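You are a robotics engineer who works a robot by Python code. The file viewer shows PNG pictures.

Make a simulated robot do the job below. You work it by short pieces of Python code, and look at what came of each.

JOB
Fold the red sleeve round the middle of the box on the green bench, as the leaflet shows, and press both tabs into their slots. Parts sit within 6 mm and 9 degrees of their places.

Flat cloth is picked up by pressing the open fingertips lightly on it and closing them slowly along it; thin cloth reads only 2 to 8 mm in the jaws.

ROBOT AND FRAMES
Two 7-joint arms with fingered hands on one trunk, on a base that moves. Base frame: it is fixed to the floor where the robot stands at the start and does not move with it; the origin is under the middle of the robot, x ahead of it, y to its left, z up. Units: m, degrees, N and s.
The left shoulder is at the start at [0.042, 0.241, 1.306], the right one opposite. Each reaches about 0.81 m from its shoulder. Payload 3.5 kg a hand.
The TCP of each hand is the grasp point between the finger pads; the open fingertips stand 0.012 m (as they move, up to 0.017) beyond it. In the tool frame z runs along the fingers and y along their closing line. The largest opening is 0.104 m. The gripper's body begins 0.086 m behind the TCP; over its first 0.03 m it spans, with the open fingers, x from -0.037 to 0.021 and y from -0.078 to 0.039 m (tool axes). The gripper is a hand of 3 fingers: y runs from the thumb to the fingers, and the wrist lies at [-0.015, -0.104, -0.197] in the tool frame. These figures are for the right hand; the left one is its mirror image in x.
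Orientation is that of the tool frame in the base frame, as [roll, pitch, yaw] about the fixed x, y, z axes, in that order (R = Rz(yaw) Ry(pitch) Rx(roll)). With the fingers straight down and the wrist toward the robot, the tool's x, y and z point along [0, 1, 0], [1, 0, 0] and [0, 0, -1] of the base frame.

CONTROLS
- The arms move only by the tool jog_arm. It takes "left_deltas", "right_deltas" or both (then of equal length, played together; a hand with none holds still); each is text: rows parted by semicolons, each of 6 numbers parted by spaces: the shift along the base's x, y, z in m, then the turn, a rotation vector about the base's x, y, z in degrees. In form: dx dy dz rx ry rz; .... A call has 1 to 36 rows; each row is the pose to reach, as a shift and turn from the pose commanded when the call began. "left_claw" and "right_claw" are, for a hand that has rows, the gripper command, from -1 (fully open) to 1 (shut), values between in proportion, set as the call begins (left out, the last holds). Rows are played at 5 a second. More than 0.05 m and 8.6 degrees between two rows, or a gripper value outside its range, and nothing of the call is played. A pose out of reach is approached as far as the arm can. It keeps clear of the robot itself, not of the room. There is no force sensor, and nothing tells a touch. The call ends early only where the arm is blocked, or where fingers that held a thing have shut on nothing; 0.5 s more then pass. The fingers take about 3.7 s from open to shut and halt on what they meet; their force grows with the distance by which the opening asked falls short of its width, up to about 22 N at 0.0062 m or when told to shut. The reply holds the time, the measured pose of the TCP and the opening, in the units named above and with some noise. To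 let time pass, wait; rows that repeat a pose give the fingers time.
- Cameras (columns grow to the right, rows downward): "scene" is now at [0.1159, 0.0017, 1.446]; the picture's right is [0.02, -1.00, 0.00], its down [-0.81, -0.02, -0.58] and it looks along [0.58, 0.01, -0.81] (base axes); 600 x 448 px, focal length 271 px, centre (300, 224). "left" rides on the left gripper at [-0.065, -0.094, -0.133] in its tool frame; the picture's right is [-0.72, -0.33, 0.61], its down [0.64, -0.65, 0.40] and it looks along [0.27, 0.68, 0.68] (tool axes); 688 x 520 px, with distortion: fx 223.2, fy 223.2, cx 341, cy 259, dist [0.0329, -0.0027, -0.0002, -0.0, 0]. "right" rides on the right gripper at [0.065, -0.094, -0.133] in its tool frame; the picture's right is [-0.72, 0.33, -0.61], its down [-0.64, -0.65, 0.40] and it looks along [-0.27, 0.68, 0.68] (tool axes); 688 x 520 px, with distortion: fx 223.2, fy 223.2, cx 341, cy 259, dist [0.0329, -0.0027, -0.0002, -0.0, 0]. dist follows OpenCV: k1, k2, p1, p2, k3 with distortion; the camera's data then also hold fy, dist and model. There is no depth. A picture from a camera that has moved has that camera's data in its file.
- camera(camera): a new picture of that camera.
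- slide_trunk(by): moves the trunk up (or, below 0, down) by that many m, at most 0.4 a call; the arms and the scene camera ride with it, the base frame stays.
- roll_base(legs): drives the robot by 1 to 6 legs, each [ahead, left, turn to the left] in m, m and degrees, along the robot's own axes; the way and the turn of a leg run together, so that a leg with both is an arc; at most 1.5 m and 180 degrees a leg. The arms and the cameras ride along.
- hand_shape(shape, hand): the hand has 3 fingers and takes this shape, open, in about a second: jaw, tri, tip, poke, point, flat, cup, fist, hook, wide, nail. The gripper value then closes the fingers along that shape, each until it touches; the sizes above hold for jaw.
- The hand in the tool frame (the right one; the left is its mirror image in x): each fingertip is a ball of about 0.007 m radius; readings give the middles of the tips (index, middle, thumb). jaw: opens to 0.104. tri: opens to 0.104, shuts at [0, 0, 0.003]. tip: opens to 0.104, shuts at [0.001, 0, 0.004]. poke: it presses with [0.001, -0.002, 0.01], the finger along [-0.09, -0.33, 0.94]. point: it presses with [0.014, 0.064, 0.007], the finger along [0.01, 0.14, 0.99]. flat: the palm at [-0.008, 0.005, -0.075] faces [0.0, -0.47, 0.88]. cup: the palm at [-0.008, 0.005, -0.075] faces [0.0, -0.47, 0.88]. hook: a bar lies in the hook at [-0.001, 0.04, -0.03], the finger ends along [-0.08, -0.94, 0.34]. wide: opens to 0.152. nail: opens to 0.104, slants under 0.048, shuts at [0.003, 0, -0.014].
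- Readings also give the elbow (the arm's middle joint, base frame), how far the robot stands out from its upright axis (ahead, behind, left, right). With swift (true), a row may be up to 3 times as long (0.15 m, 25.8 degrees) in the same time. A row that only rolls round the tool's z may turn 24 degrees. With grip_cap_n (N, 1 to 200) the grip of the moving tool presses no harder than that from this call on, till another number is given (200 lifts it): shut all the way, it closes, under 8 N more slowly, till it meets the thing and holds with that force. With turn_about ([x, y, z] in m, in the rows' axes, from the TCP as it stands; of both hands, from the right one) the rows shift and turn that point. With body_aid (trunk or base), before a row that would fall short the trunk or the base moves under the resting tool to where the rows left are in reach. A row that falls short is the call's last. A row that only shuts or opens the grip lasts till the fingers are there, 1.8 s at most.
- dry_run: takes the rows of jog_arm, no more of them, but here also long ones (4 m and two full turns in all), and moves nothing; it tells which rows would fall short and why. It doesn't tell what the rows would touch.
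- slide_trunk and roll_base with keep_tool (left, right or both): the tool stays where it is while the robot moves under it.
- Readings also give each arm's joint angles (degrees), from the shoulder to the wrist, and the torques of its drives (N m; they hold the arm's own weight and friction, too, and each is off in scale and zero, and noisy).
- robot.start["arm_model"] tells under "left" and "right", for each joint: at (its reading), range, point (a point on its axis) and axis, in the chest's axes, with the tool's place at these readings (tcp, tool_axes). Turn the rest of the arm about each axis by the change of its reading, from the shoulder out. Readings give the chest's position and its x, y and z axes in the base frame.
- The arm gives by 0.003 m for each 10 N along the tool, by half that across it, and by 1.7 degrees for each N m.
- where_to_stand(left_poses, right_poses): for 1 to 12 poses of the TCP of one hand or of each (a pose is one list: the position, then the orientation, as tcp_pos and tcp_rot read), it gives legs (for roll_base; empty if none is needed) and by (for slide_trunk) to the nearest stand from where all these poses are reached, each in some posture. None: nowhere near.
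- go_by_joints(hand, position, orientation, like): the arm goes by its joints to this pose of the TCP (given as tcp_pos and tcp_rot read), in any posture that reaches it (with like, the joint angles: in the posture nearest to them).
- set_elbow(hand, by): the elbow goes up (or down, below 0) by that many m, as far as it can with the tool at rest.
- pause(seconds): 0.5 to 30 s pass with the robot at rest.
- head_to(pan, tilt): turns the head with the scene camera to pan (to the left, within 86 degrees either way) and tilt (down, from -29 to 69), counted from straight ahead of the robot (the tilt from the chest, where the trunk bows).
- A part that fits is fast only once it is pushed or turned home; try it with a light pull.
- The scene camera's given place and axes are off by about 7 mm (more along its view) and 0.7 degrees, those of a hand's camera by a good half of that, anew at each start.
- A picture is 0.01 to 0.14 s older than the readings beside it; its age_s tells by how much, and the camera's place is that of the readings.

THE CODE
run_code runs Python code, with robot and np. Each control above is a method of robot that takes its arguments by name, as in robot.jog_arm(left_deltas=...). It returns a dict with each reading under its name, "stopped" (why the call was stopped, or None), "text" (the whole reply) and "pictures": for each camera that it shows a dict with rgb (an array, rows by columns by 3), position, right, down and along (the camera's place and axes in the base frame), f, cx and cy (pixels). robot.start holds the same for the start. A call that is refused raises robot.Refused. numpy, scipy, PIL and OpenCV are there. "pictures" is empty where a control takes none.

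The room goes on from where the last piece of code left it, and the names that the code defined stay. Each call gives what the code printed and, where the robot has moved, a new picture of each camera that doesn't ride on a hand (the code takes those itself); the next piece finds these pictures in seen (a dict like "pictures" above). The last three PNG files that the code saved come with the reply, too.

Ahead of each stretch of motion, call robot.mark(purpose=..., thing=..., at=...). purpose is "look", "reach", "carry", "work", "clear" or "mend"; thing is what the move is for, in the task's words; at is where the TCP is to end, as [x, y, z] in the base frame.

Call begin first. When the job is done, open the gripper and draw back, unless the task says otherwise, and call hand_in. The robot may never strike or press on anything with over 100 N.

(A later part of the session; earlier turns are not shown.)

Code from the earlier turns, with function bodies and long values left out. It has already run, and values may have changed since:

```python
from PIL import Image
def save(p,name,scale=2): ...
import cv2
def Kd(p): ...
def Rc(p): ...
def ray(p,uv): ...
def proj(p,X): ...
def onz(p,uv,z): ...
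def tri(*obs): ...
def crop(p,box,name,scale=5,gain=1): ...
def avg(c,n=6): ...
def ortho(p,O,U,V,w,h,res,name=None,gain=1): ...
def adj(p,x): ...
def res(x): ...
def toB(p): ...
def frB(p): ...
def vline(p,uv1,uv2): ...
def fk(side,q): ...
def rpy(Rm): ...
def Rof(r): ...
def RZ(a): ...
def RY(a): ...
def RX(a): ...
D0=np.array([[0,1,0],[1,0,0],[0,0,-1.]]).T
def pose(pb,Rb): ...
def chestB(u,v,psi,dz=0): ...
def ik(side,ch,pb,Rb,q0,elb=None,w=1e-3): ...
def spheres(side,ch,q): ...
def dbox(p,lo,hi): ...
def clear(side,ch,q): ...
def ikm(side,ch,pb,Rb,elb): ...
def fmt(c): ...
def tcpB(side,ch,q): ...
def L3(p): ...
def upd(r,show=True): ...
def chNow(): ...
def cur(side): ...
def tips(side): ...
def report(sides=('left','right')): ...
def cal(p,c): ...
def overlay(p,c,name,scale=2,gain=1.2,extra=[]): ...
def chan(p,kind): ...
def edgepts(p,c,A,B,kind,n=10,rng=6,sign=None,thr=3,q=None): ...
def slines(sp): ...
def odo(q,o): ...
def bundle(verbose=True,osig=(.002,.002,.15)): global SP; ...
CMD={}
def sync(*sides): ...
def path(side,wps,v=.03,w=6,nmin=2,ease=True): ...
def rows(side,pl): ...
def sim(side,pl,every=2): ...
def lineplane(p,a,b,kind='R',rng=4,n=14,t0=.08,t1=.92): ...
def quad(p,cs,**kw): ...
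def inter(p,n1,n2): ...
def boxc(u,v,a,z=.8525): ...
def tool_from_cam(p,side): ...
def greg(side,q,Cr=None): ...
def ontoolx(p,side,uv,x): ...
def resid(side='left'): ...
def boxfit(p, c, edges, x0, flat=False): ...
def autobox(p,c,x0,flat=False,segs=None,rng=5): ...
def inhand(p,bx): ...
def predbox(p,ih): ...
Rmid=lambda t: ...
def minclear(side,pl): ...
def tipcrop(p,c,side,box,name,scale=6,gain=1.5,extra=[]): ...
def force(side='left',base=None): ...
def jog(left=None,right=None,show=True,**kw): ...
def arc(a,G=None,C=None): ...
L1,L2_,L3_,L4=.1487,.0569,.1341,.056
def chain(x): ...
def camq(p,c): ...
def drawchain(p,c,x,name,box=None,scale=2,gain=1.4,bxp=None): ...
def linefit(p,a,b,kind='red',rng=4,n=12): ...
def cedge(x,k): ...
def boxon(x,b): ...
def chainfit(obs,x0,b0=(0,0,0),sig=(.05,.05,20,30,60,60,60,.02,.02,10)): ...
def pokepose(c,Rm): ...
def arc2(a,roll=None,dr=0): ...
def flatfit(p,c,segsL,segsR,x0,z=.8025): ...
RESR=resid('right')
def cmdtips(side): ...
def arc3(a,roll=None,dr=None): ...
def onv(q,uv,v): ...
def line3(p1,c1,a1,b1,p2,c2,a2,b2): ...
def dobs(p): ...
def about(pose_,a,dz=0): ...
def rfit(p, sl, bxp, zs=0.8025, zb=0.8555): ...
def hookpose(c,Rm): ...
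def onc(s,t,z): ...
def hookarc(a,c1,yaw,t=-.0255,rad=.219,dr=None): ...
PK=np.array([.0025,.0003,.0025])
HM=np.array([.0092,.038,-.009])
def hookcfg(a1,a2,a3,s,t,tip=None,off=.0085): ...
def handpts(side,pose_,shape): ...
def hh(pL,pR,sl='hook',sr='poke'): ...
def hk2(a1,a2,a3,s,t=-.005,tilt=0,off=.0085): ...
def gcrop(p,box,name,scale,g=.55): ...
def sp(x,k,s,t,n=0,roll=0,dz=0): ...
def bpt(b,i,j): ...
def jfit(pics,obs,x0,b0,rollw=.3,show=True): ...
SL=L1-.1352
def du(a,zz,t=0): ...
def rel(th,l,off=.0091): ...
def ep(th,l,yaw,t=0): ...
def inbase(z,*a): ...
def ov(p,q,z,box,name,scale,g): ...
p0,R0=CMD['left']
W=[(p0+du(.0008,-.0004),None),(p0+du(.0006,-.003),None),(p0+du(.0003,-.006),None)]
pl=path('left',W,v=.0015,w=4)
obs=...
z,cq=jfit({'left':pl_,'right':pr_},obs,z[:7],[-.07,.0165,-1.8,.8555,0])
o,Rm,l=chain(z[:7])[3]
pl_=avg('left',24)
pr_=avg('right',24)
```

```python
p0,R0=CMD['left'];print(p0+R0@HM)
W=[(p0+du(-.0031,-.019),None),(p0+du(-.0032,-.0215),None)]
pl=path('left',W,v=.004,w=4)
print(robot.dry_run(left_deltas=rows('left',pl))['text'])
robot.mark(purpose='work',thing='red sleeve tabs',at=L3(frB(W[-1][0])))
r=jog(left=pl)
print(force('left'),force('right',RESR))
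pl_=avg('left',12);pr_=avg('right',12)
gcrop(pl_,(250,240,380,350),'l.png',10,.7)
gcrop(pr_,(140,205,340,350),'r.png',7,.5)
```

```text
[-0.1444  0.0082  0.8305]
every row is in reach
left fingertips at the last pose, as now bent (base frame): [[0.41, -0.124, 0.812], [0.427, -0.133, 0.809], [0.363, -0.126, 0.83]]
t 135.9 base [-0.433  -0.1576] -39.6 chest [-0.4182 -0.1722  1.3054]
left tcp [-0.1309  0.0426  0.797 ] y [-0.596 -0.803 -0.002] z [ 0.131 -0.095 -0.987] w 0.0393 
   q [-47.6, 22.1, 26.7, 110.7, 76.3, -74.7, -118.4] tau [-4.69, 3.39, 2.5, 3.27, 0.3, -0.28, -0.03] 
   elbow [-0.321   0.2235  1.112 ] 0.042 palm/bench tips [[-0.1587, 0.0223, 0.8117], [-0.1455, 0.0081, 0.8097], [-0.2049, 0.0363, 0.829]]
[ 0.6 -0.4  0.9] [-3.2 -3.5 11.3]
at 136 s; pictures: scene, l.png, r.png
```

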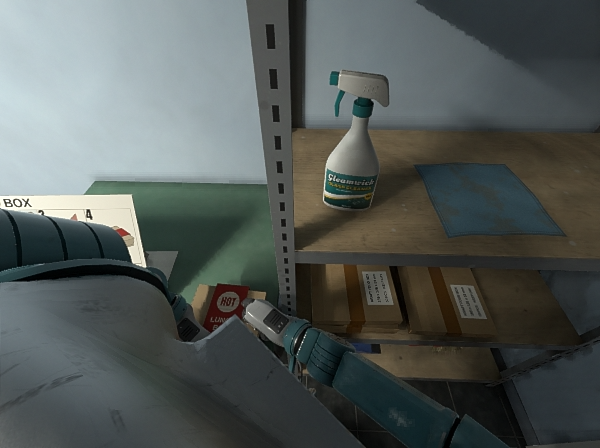

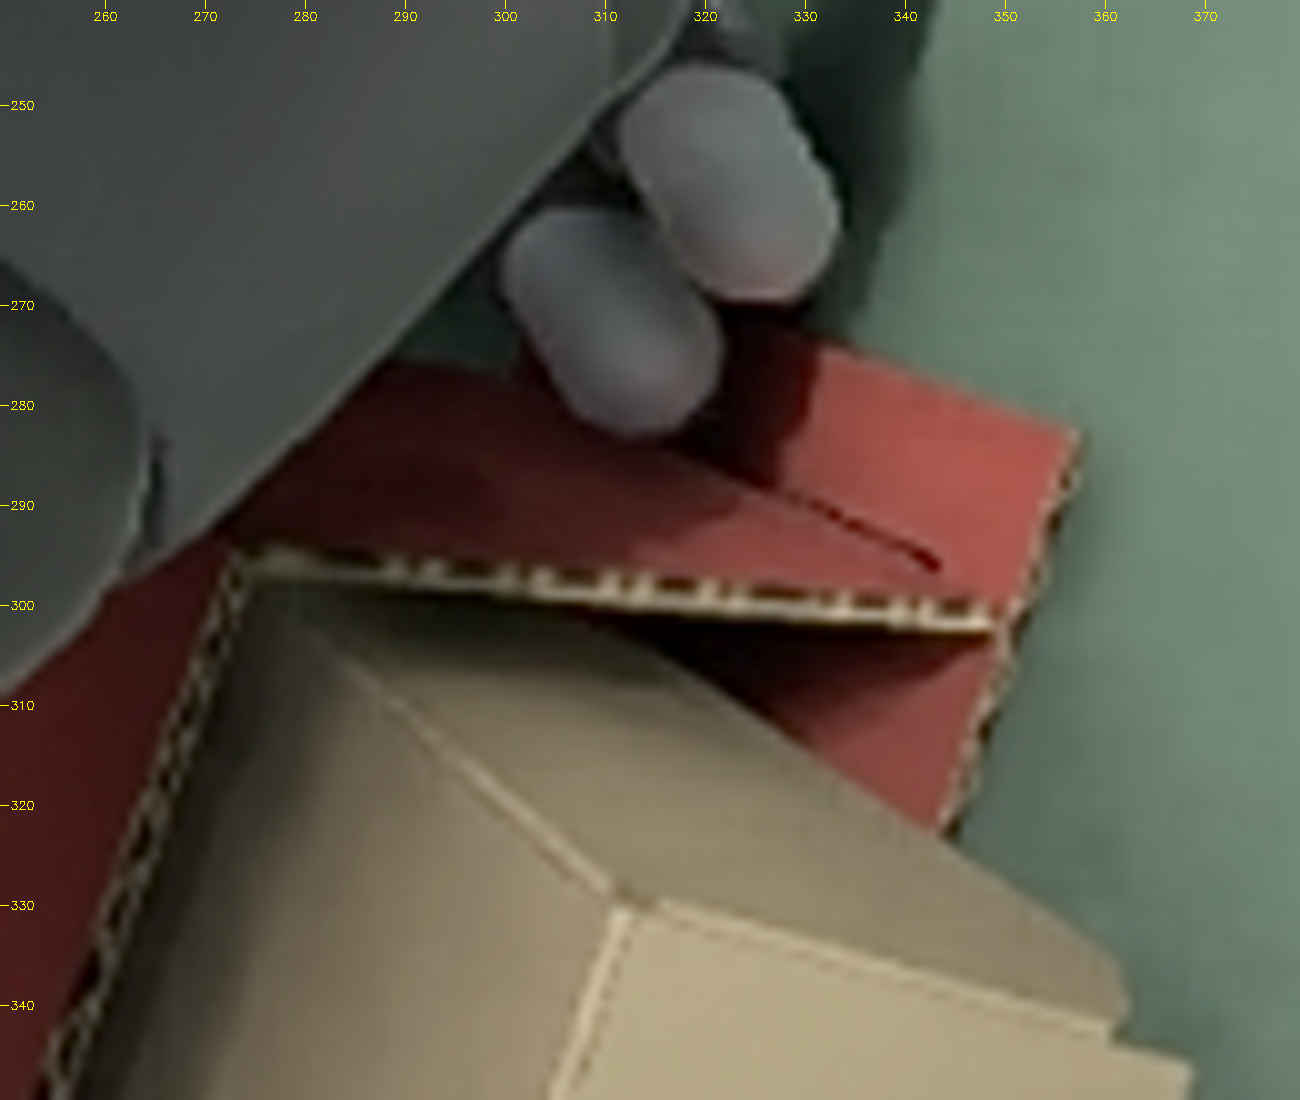

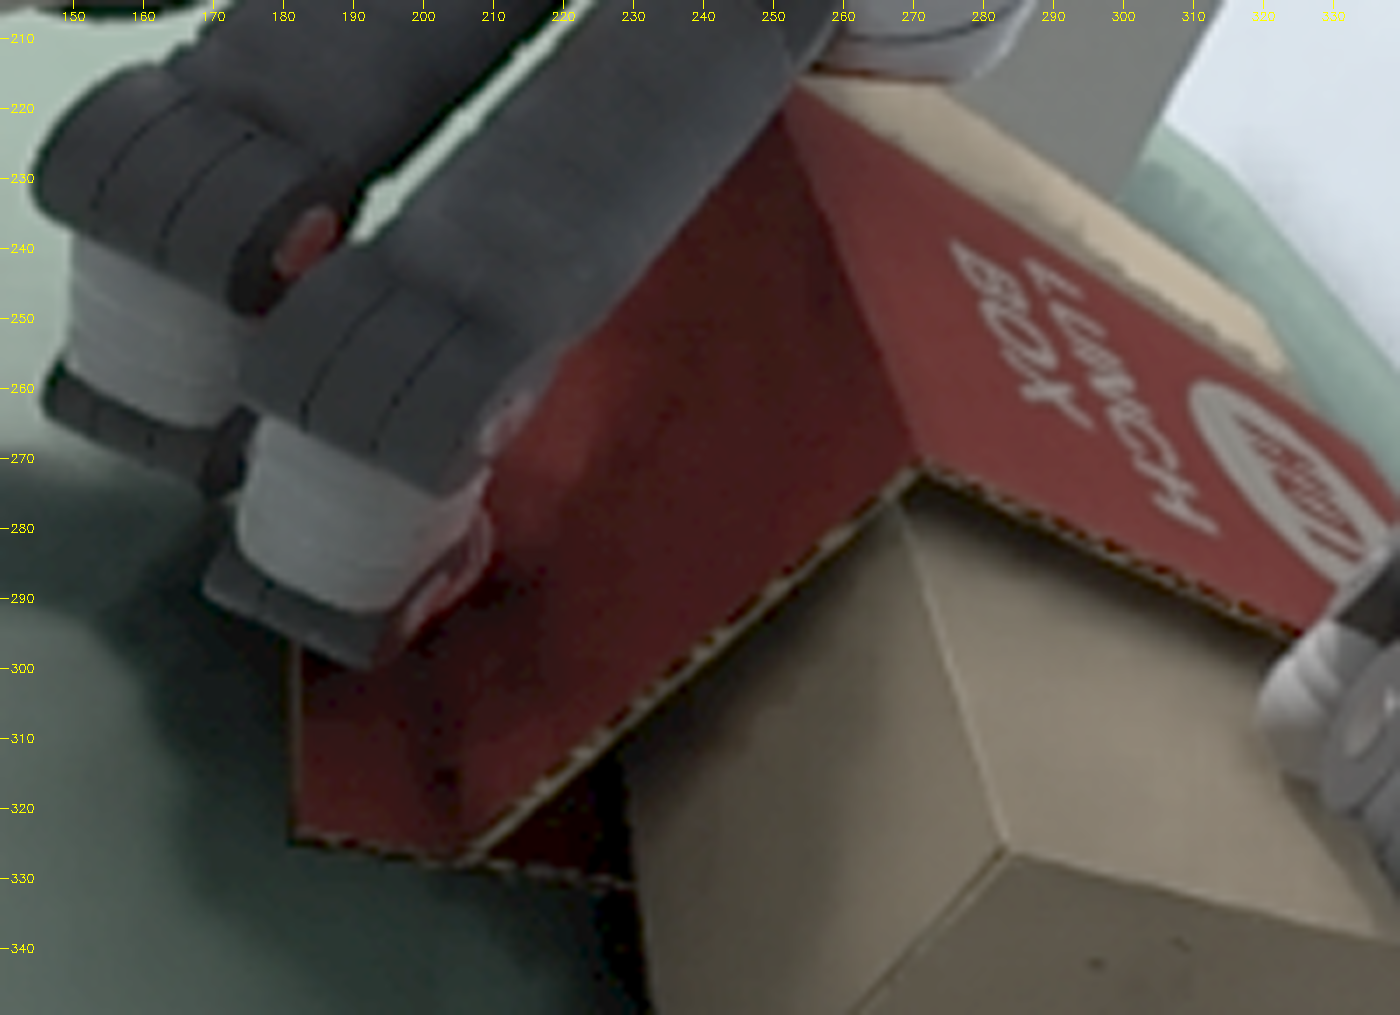

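```python
obs=[('left',(0,0,.04),(357.3,282.8)),('left',(3,L4,.04),(349,301.6)),('left',(3,0,.04),(273.8,295.7)),('left',('b',-1,1),(312,329.5)),
('right',(0,0,-.04),(181.6,324.6)),('right',(3,L4,-.04),(206,326.8)),('right',(3,0,-.04),(271.3,271.5)),('right',(2,0,.04,-.001),(334,267.8)),('right',('b',-1,-1),(283.3,325.7)),('right',('b',1,1),(317.6,248.5))]
z,cq=jfit({'left':pl_,'right':pr_},obs,z[:7],[-.07,.0165,-1.8,.8555,0])
o,Rm,l=chain(z[:7])[3];print('middle tip in panel 4',Rm.T@(tips('left')[1]+z[13:16]-o))
print('end in base',inbase(z,3,L4,0),'slot',SL)
gcrop(pr_,(100,60,460,400),'r.png',4,.6)
gcrop(pl_,(60,200,420,520),'l.png',4,.6)
gcrop(avg('scene',6),(140,240,320,360),'s.png',8,.7)
for tgt in [(-.125,-.015),(-.133,-.015),(-.125,-.012),(-.133,-.010),(-.12,-.016)]:
    for yaw,til in [(55,-36),(62,-36),(45,-36),(55,-30)]:
        Rm=RZ(yaw)@RY(til)@D0
        p0=CMD['right'][0]
        pl=[(p0+[0,0,.015],CMD['right'][1]),pokepose([tgt[0],tgt[1],.875],Rm),pokepose([tgt[0],tgt[1],.858],Rm)]
        print(tgt,yaw,til,robot.dry_run(right_deltas=rows('right',pl))['text'][:110].replace('\n',' '),hh(cur('left'),pl[1]),hh(cur('left'),pl[2]))
```

```text
sleeve [-0.0041  0.0094 -2.5418  0.1956 82.83   96.8447 82.5709  1.9293] total 262.2 box [-0.0685  0.0109 -3.7916  0.8578  3.2184] cams [-0.0005 -0.0003 -0.0013 -0.0696  0.0749 -0.0119  0.0005  0.0004 -0.0005  0.1288  0.0907 -0.1499]
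res [[-0.4, 0.3], [-0.0, -0.3], [0.2, 0.1], [0.1, -0.0], [-0.3, -0.0], [0.5, -0.5], [-0.2, 0.4], [-0.1, 0.2], [0.0, 0.1], [0.2, -0.0]]
box rel (ideal -0.0676,0) [-0.0644 -0.0014] c3 [-0.1313  0.0131  0.8601] end [-0.1385  0.0153  0.8046] slot [-0.1392  0.0154  0.8029]
middle tip in panel 4 [ 0.0519 -0.008  -0.0078]
end in base [0.0141 0.     0.0017] slot 0.013500000000000012
(-0.125, -0.015) 55 -36 every row is in reach right fingertips at the last pose, as now bent (base frame): [[0.451, -0.154, 0.858], [0 0.019 0.02
(-0.125, -0.015) 62 -36 every row is in reach right fingertips at the last pose, as now bent (base frame): [[0.452, -0.155, 0.858], [0 0.019 0.02
(-0.125, -0.015) 45 -36 right hand would fall short: row 2 (row 2: the arm would meet the robot's body; short by 0.021 m and 4.0 degre 0.019 0.02
(-0.125, -0.015) 55 -30 every row is in reach right fingertips at the last pose, as now bent (base frame): [[0.451, -0.155, 0.858], [0 0.019 0.02
(-0.133, -0.015) 55 -36 every row is in reach right fingertips at the last pose, as now bent (base frame): [[0.443, -0.157, 0.858], [0 0.014 0.016
(-0.133, -0.015) 62 -36 every row is in reach right fingertips at the last pose, as now bent (base frame): [[0.444, -0.157, 0.858], [0 0.014 0.016
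(-0.133, -0.015) 45 -36 right hand would fall short: row 2 (row 2: the arm would meet the robot's body; short by 0.019 m and 3.0 degre 0.014 0.016
(-0.133, -0.015) 55 -30 every row is in reach right fingertips at the last pose, as now bent (base frame): [[0.443, -0.157, 0.858], [0 0.014 0.016
(-0.125, -0.012) 55 -36 right hand would fall short: row 3 (row 3: the arm would meet the robot's body; short by 0.004 m and 0.0 degre 0.017 0.018
(-0.125, -0.012) 62 -36 every row is in reach right fingertips at the last pose, as now bent (base frame): [[0.451, -0.152, 0.858], [0 0.017 0.018
(-0.125, -0.012) 45 -36 right hand would fall short: row 2 (row 2: the arm would meet the robot's body; short by 0.024 m and 4.0 degre 0.017 0.018
(-0.125, -0.012) 55 -30 right hand would fall short: row 3 (row 3: the arm would meet the robot's body; short by 0.008 m and 0.0 degre 0.017 0.018
(-0.133, -0.01) 55 -36 every row is in reach right fingertips at the last pose, as now bent (base frame): [[0.442, -0.152, 0.858], [0 0.01 0.012
(-0.133, -0.01) 62 -36 every row is in reach right fingertips at the last pose, as now bent (base frame): [[0.443, -0.153, 0.858], [0 0.01 0.012
(-0.133, -0.01) 45 -36 right hand would fall short: row 2 (row 2: the arm would meet the robot's body; short by 0.027 m and 4.0 degre 0.01 0.012
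(-0.133, -0.01) 55 -30 every row is in reach right fingertips at the last pose, as now bent (base frame): [[0.442, -0.153, 0.858], [0 0.01 0.012
(-0.12, -0.016) 55 -36 every row is in reach right fingertips at the last pose, as now bent (base frame): [[0.456, -0.154, 0.858], [0 0.023 0.024
(-0.12, -0.016) 62 -36 every row is in reach right fingertips at the last pose, as now bent (base frame): [[0.457, -0.154, 0.858], [0 0.023 0.025
(-0.12, -0.016) 45 -36 every row is in reach right fingertips at the last pose, as now bent (base frame): [[0.455, -0.153, 0.858], [0 0.023 0.024
(-0.12, -0.016) 55 -30 right hand would fall short: row 3 (row 3: the arm would meet the robot's body; short by 0.003 m and 0.0 degre 0.023 0.024
at 136 s; pictures: scene, r.png, l.png, s.png
```

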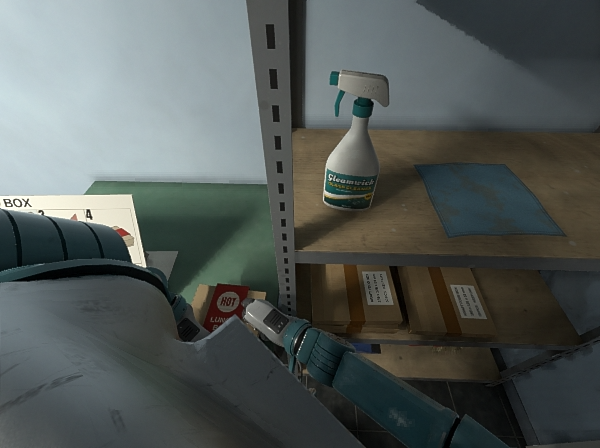

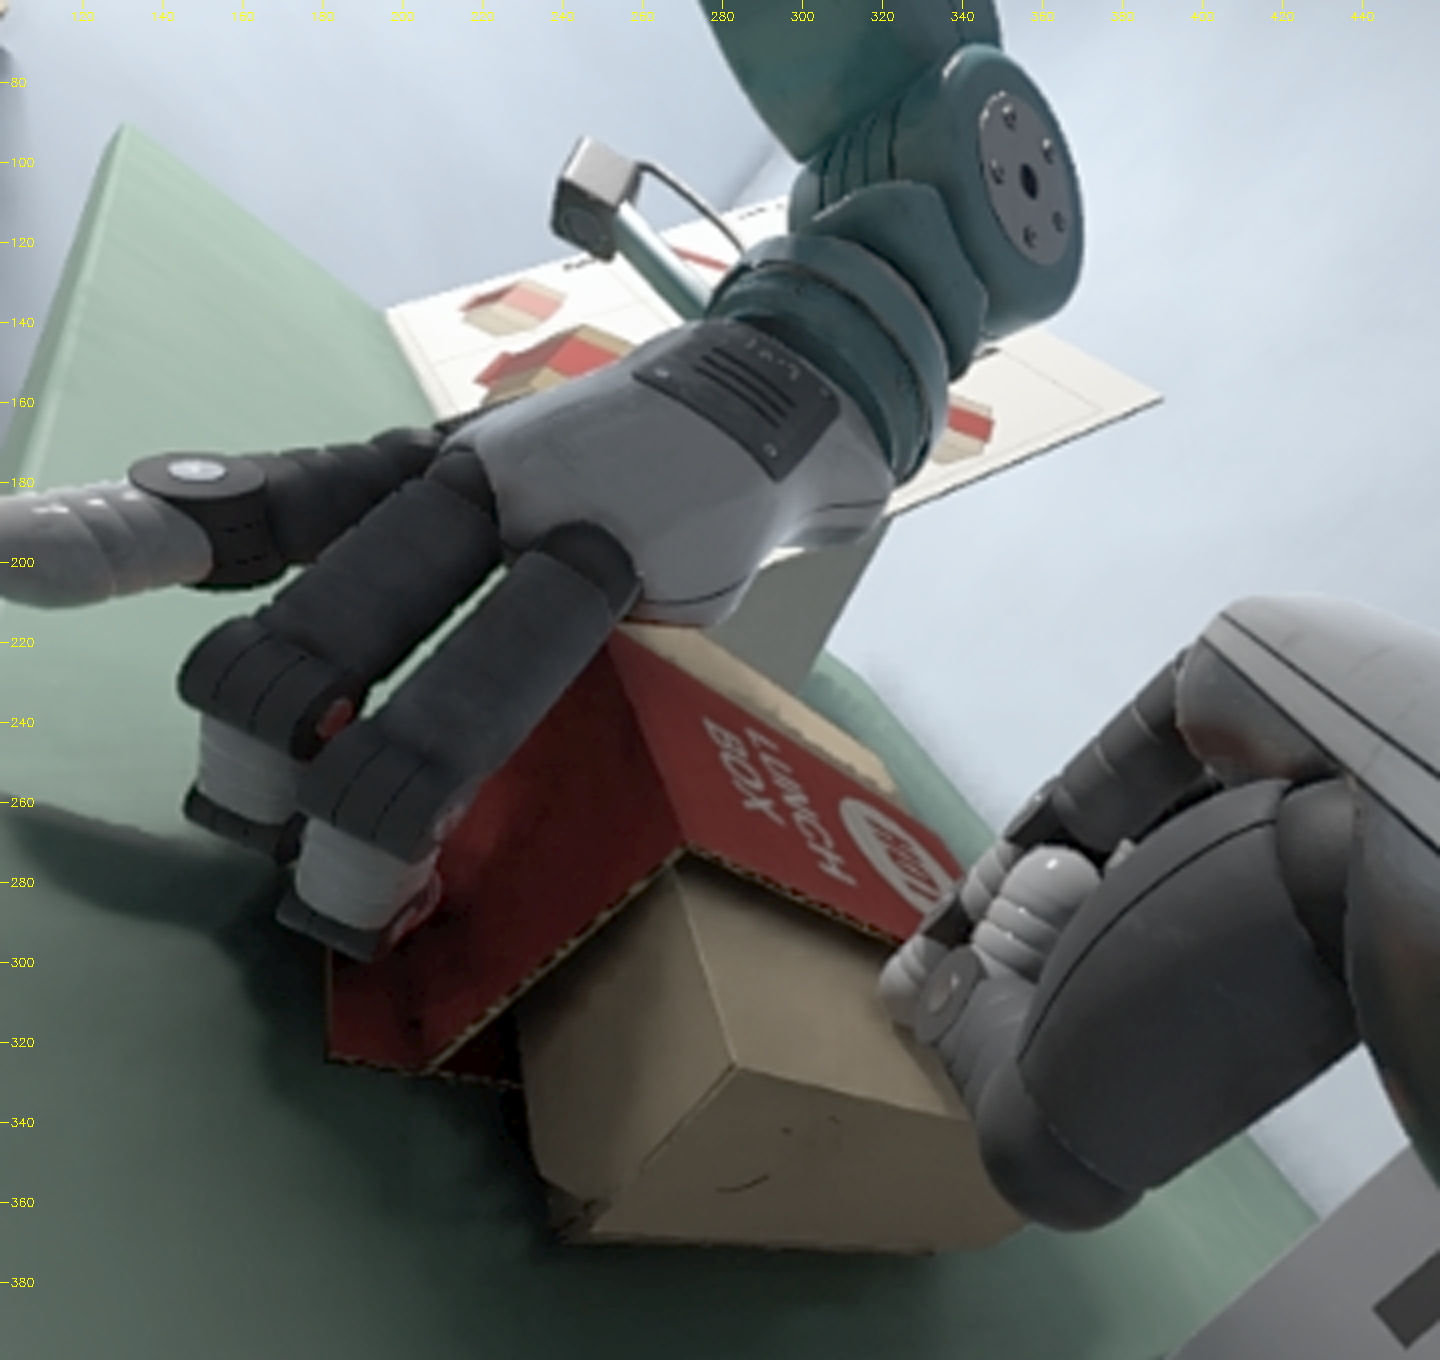

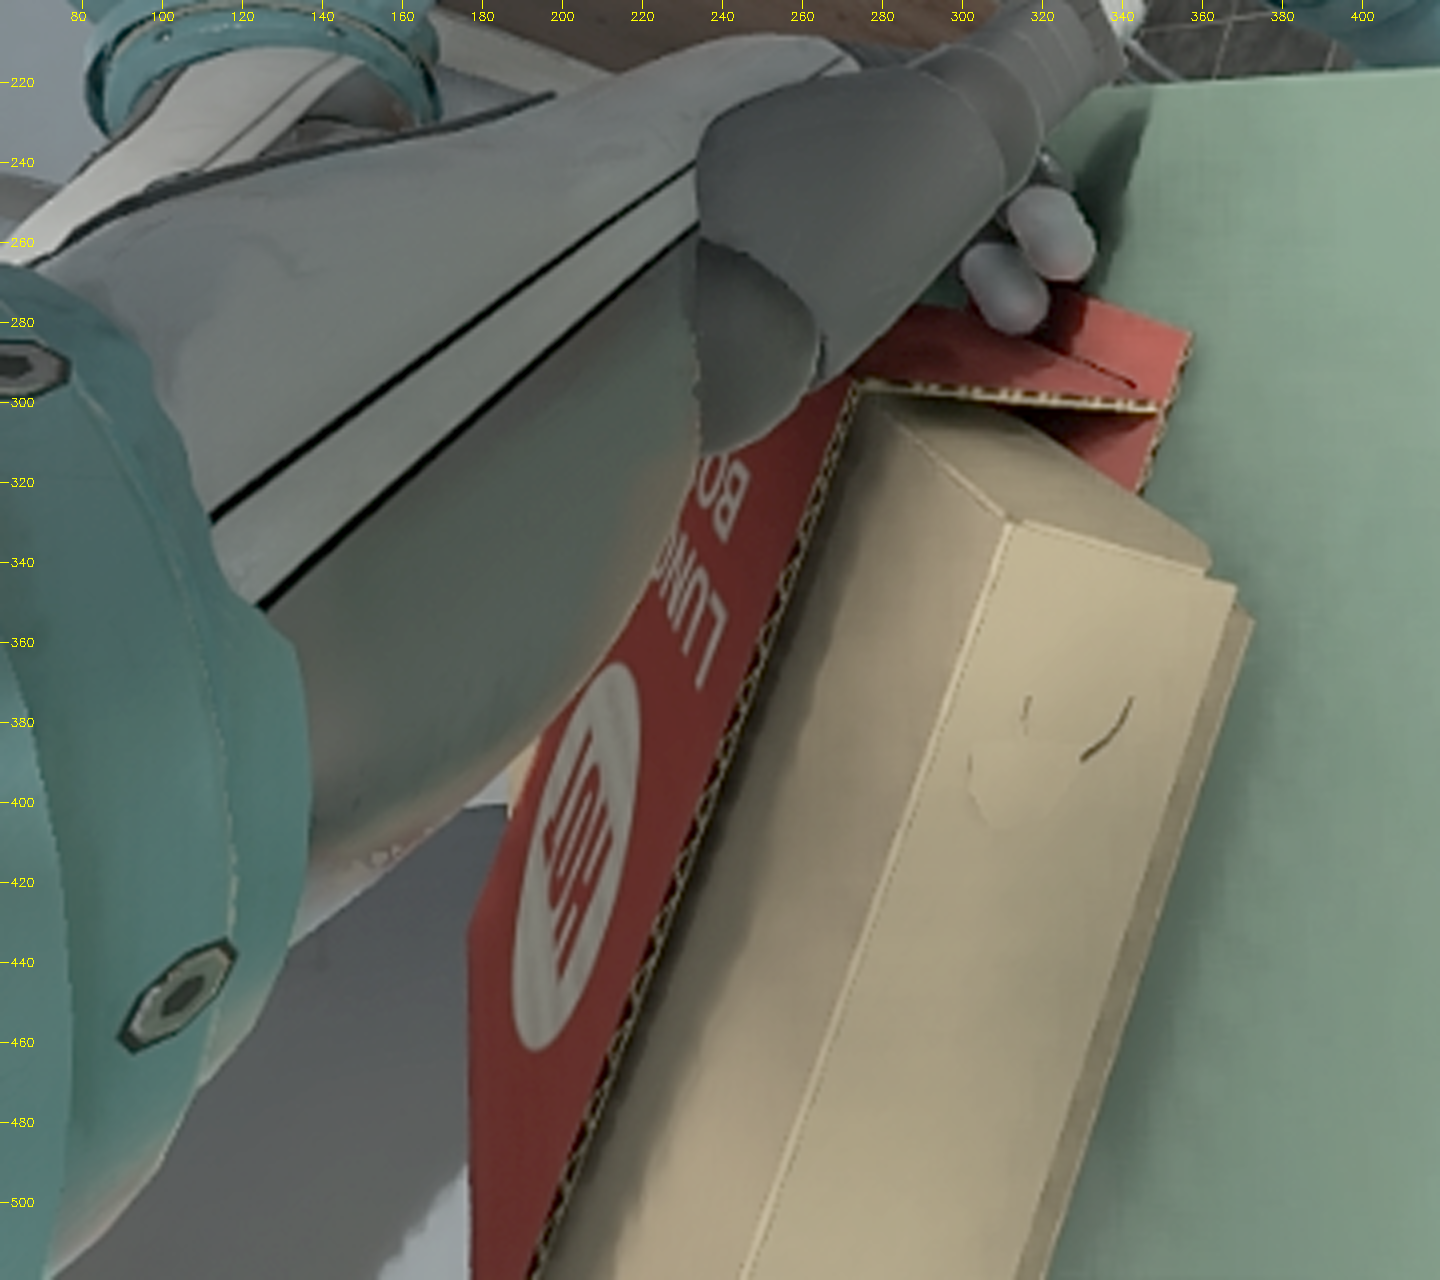

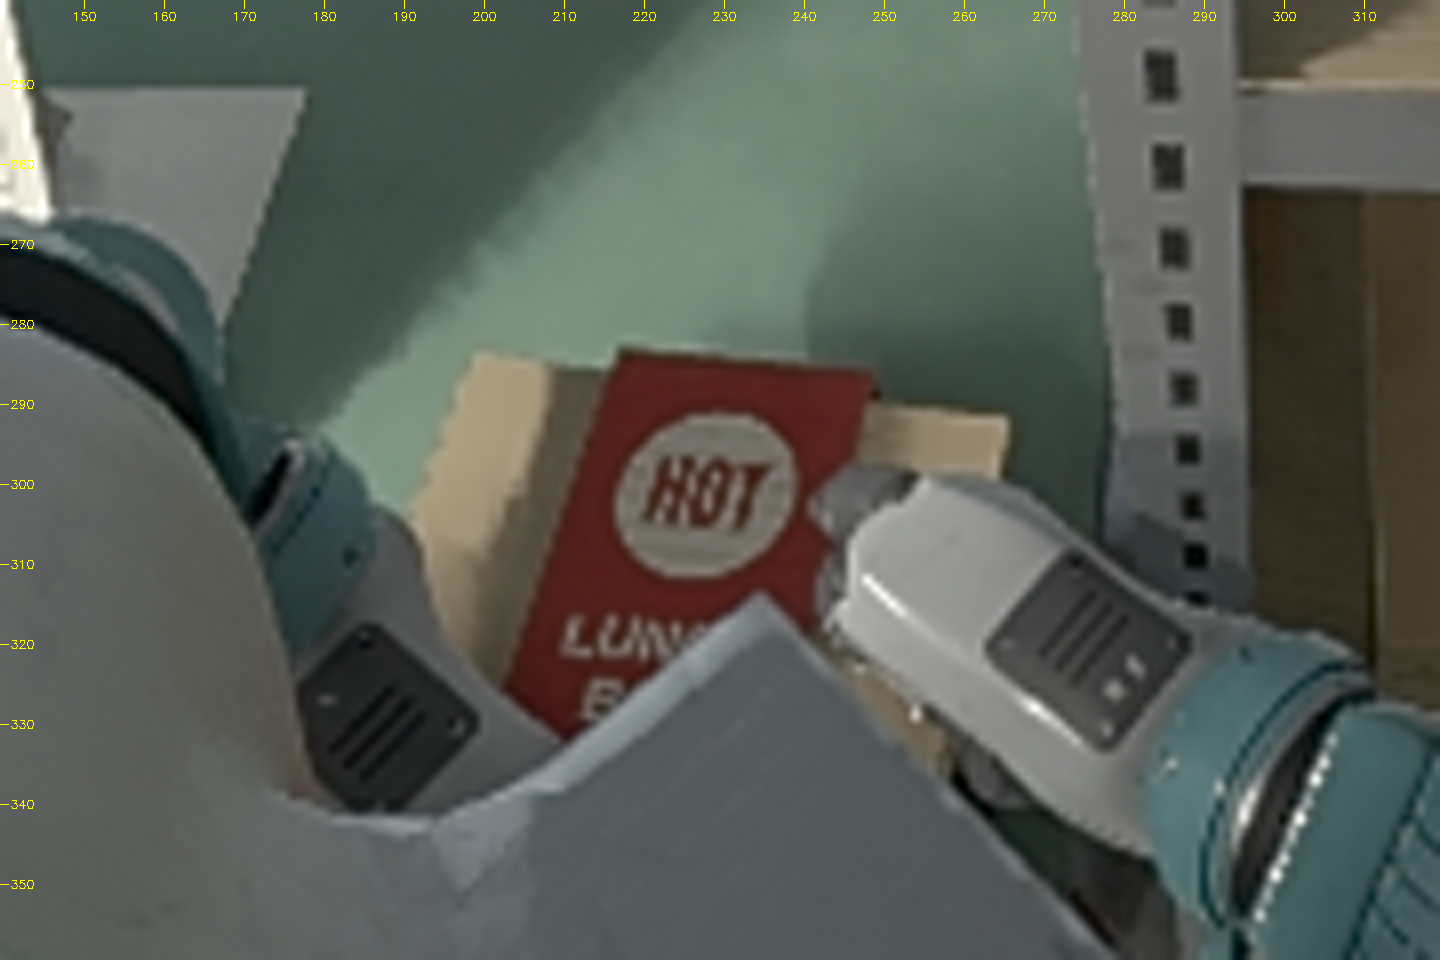

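```python
pR,RR_=CMD['right'];b0=pR+RR_@PK;print(b0)
Rr2=RZ(61)@RY(-36)@D0
W=[pokepose(b0+[0,.001,.012],RR_),pokepose(b0+[-.006,.004,.022],RR_),pokepose([-.116,-.016,.877],Rr2),pokepose([-.120,-.014,.870],Rr2),pokepose([-.121,-.014,.8635],Rr2)]
pr=path('right',W,v=.007,w=3)
p0,R0=CMD['left']
pl=[(p0+du(0,-.0015*min(1,(i+1)/2)),R0) for i in range(len(pr))]
t=robot.dry_run(left_deltas=rows('left',pl),right_deltas=rows('right',pr))['text'];print(len(pr),t)
if 'short' not in t:
    robot.mark(purpose='reach',thing='red sleeve, above the tabs',at=L3(frB(W[-1][0])))
    r=jog(left=pl,right=pr)
    print(force('left'),force('right',RESR))
    pl_=avg('left',12);pr_=avg('right',12)
    gcrop(pl_,(250,240,380,350),'l.png',10,.7)
    gcrop(pr_,(160,200,420,420),'r.png',6,.5)
```

```text
[-0.079  -0.0437  0.8555]
14 every row is in reach
left fingertips at the last pose, as now bent (base frame): [[0.41, -0.124, 0.81], [0.427, -0.132, 0.808], [0.363, -0.126, 0.828]]
right fingertips at the last pose, as now bent (base frame): [[0.455, -0.152, 0.863], [0.463, -0.179, 0.903], [0.449, -0.173, 0.899]]
t 139.2 base [-0.433  -0.1576] -39.6 chest [-0.4179 -0.1721  1.3054]
left tcp [-0.1308  0.0426  0.7972] y [-0.598 -0.801  0.003] z [ 0.125 -0.097 -0.987] w 0.0398 
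   q [-47.6, 22.2, 26.7, 110.6, 76.6, -74.8, -118.5] tau [-3.79, 3.79, 2.44, 2.68, -0.04, 0.0, -0.02] 
   elbow [-0.3183  0.2254  1.1105] 0.042 palm/bench tips [[-0.1586, 0.0224, 0.8121], [-0.1459, 0.0079, 0.8083], [-0.2046, 0.0365, 0.8297]]
right tcp [-0.121  -0.0151  0.8696] y [0.394 0.702 0.593] z [ 0.29   0.517 -0.805] w 0.0003 
   q [43.5, -14.3, -110.6, 66.5, 13.8, 3.9, 30.7] tau [5.75, -6.08, 3.87, 3.06, 0.0, 0.65, -0.01] 
   elbow [-0.3571 -0.404   1.0787] 0.091 palm/bench tips [[-0.1215, -0.0134, 0.8677], [-0.1288, -0.0463, 0.9053], [-0.1394, -0.0348, 0.9004]]
[-0.6 -0.2  4. ] [-1.4 -2.2  2.8]
at 139 s; pictures: scene, l.png, r.png
```

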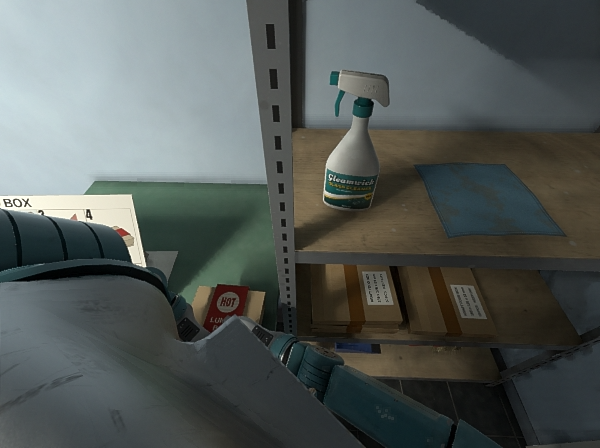

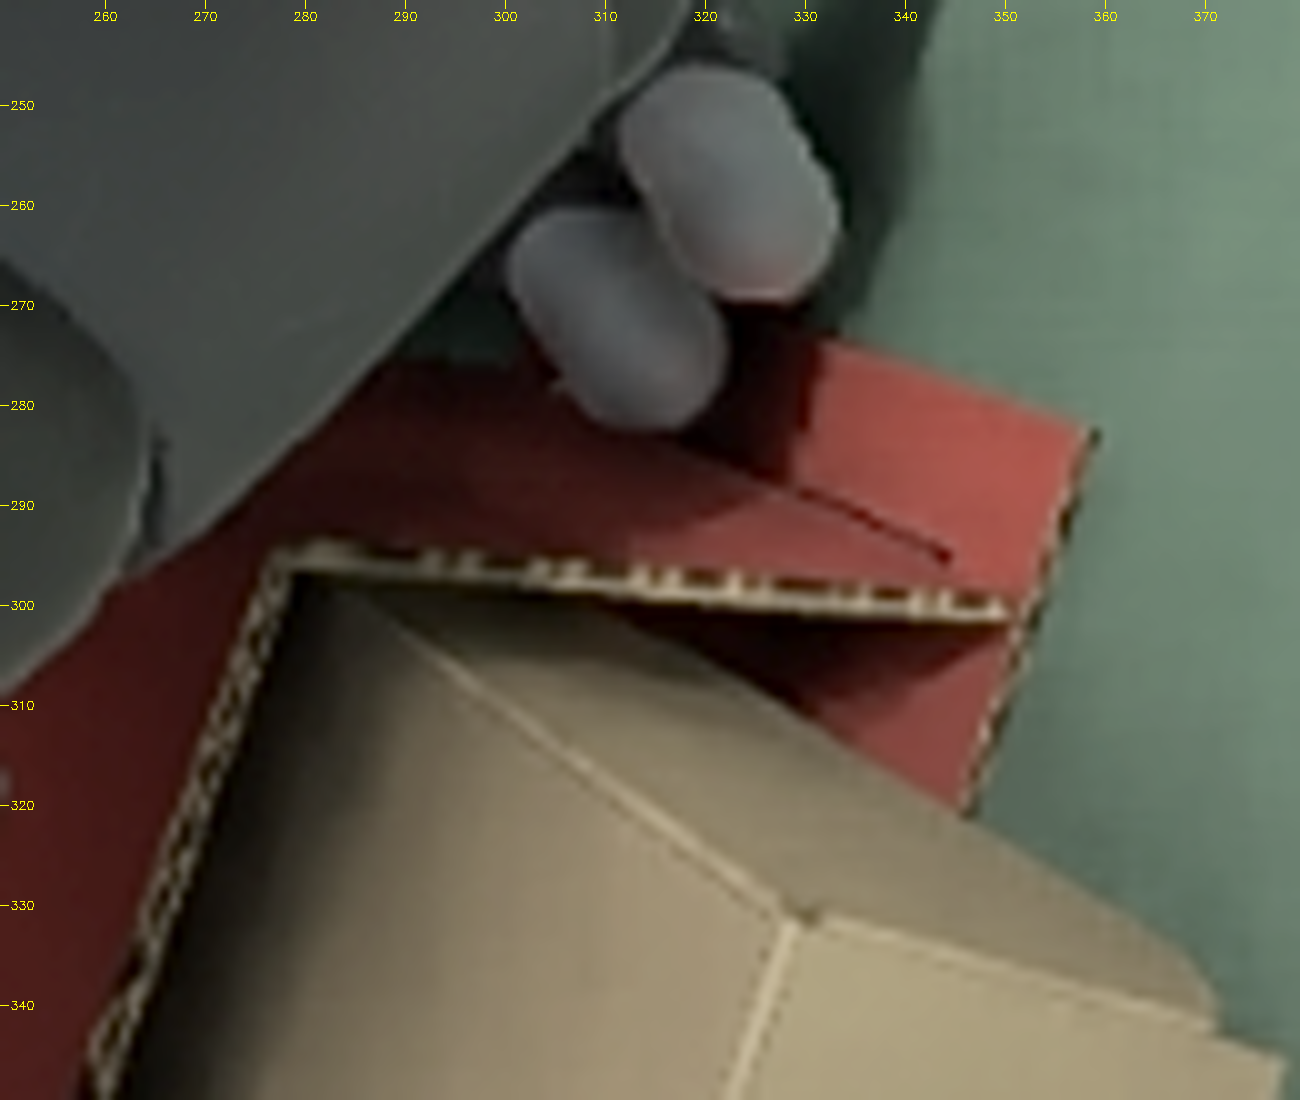

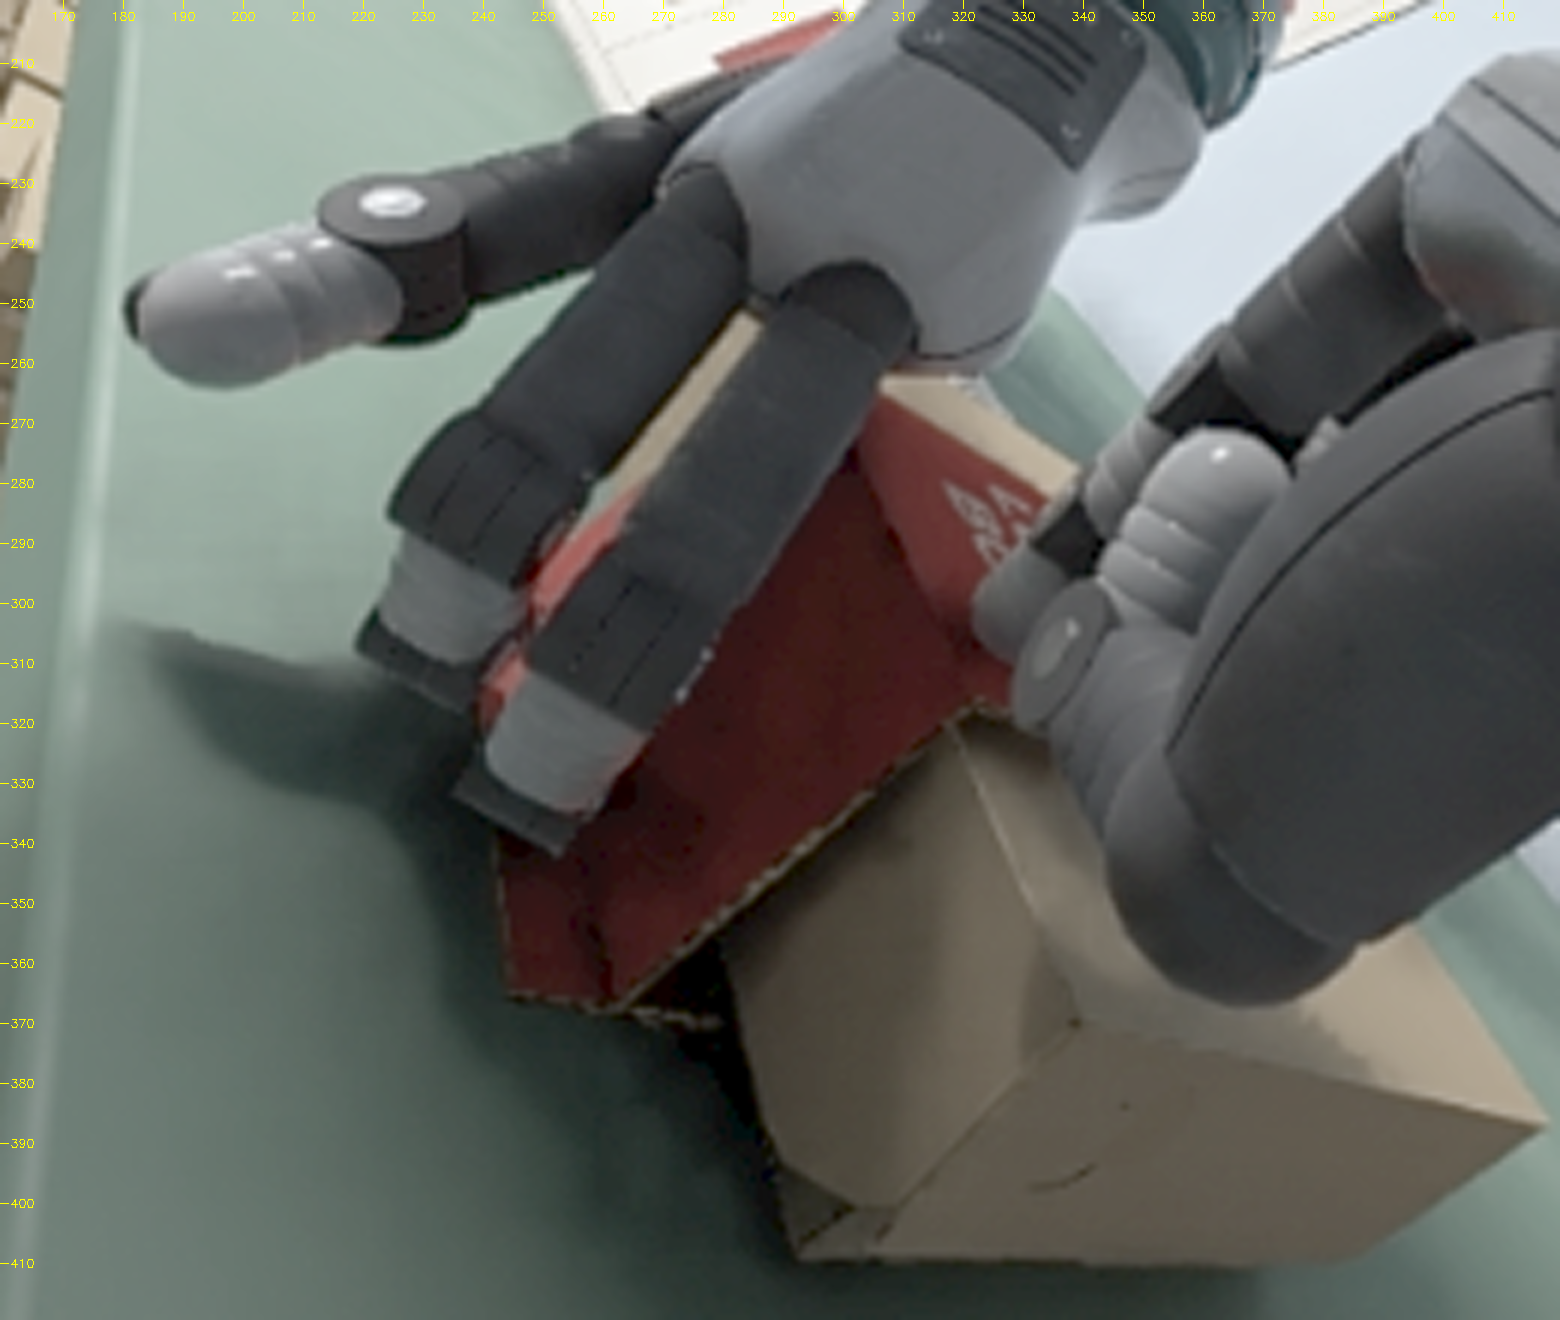

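```python
obs=[('left',(0,0,.04),(358.8,282.5)),('left',(3,L4,.04),(350.5,300.6)),('left',(3,0,.04),(278.2,295.2)),('left',('b',-1,1),(329.3,331.2)),
('right',(0,0,-.04),(244.2,365.6)),('right',(3,L4,-.04),(262,367.5)),('right',(3,0,-.04),(322.3,317.7)),('right',('b',-1,-1),(339,369.8)),('right',('b',1,-1),(417.6,387.2))]
z,cq=jfit({'left':pl_,'right':pr_},obs,z[:7],[-.07,.0165,-1.8,.8555,0])
print('end in base',inbase(z,3,L4,0),'slot',SL)
gcrop(pl_,(100,240,400,520),'l.png',5,.7)
gcrop(pr_,(230,300,350,385),'r.png',12,.45)
gcrop(avg('scene',6),(170,260,300,360),'s.png',10,.7)
```

```text
sleeve [-0.0054  0.0033 -4.2565  0.0001 82.954  96.7318 82.5383  0.799 ] total 262.2 box [-0.0681  0.0146 -3.3979  0.8554  1.4391] cams [-0.0002 -0.0007 -0.0007 -0.0589 -0.0012 -0.0008  0.0002  0.0007 -0.0003  0.1163  0.1953  0.0152]
res [[-0.4, 0.3], [0.0, -0.3], [0.3, 0.0], [0.0, -0.0], [-0.4, 0.1], [0.6, -0.5], [-0.2, 0.4], [0.1, -0.1], [-0.1, 0.2]]
box rel (ideal -0.0676,0) [-0.0633  0.0066] c3 [-0.1323  0.0119  0.8593] end [-0.1398  0.0133  0.8038] slot [-0.1403  0.0133  0.8021]
end in base [0.014  0.     0.0017] slot 0.013500000000000012
at 139 s; pictures: l.png, r.png, s.png
```

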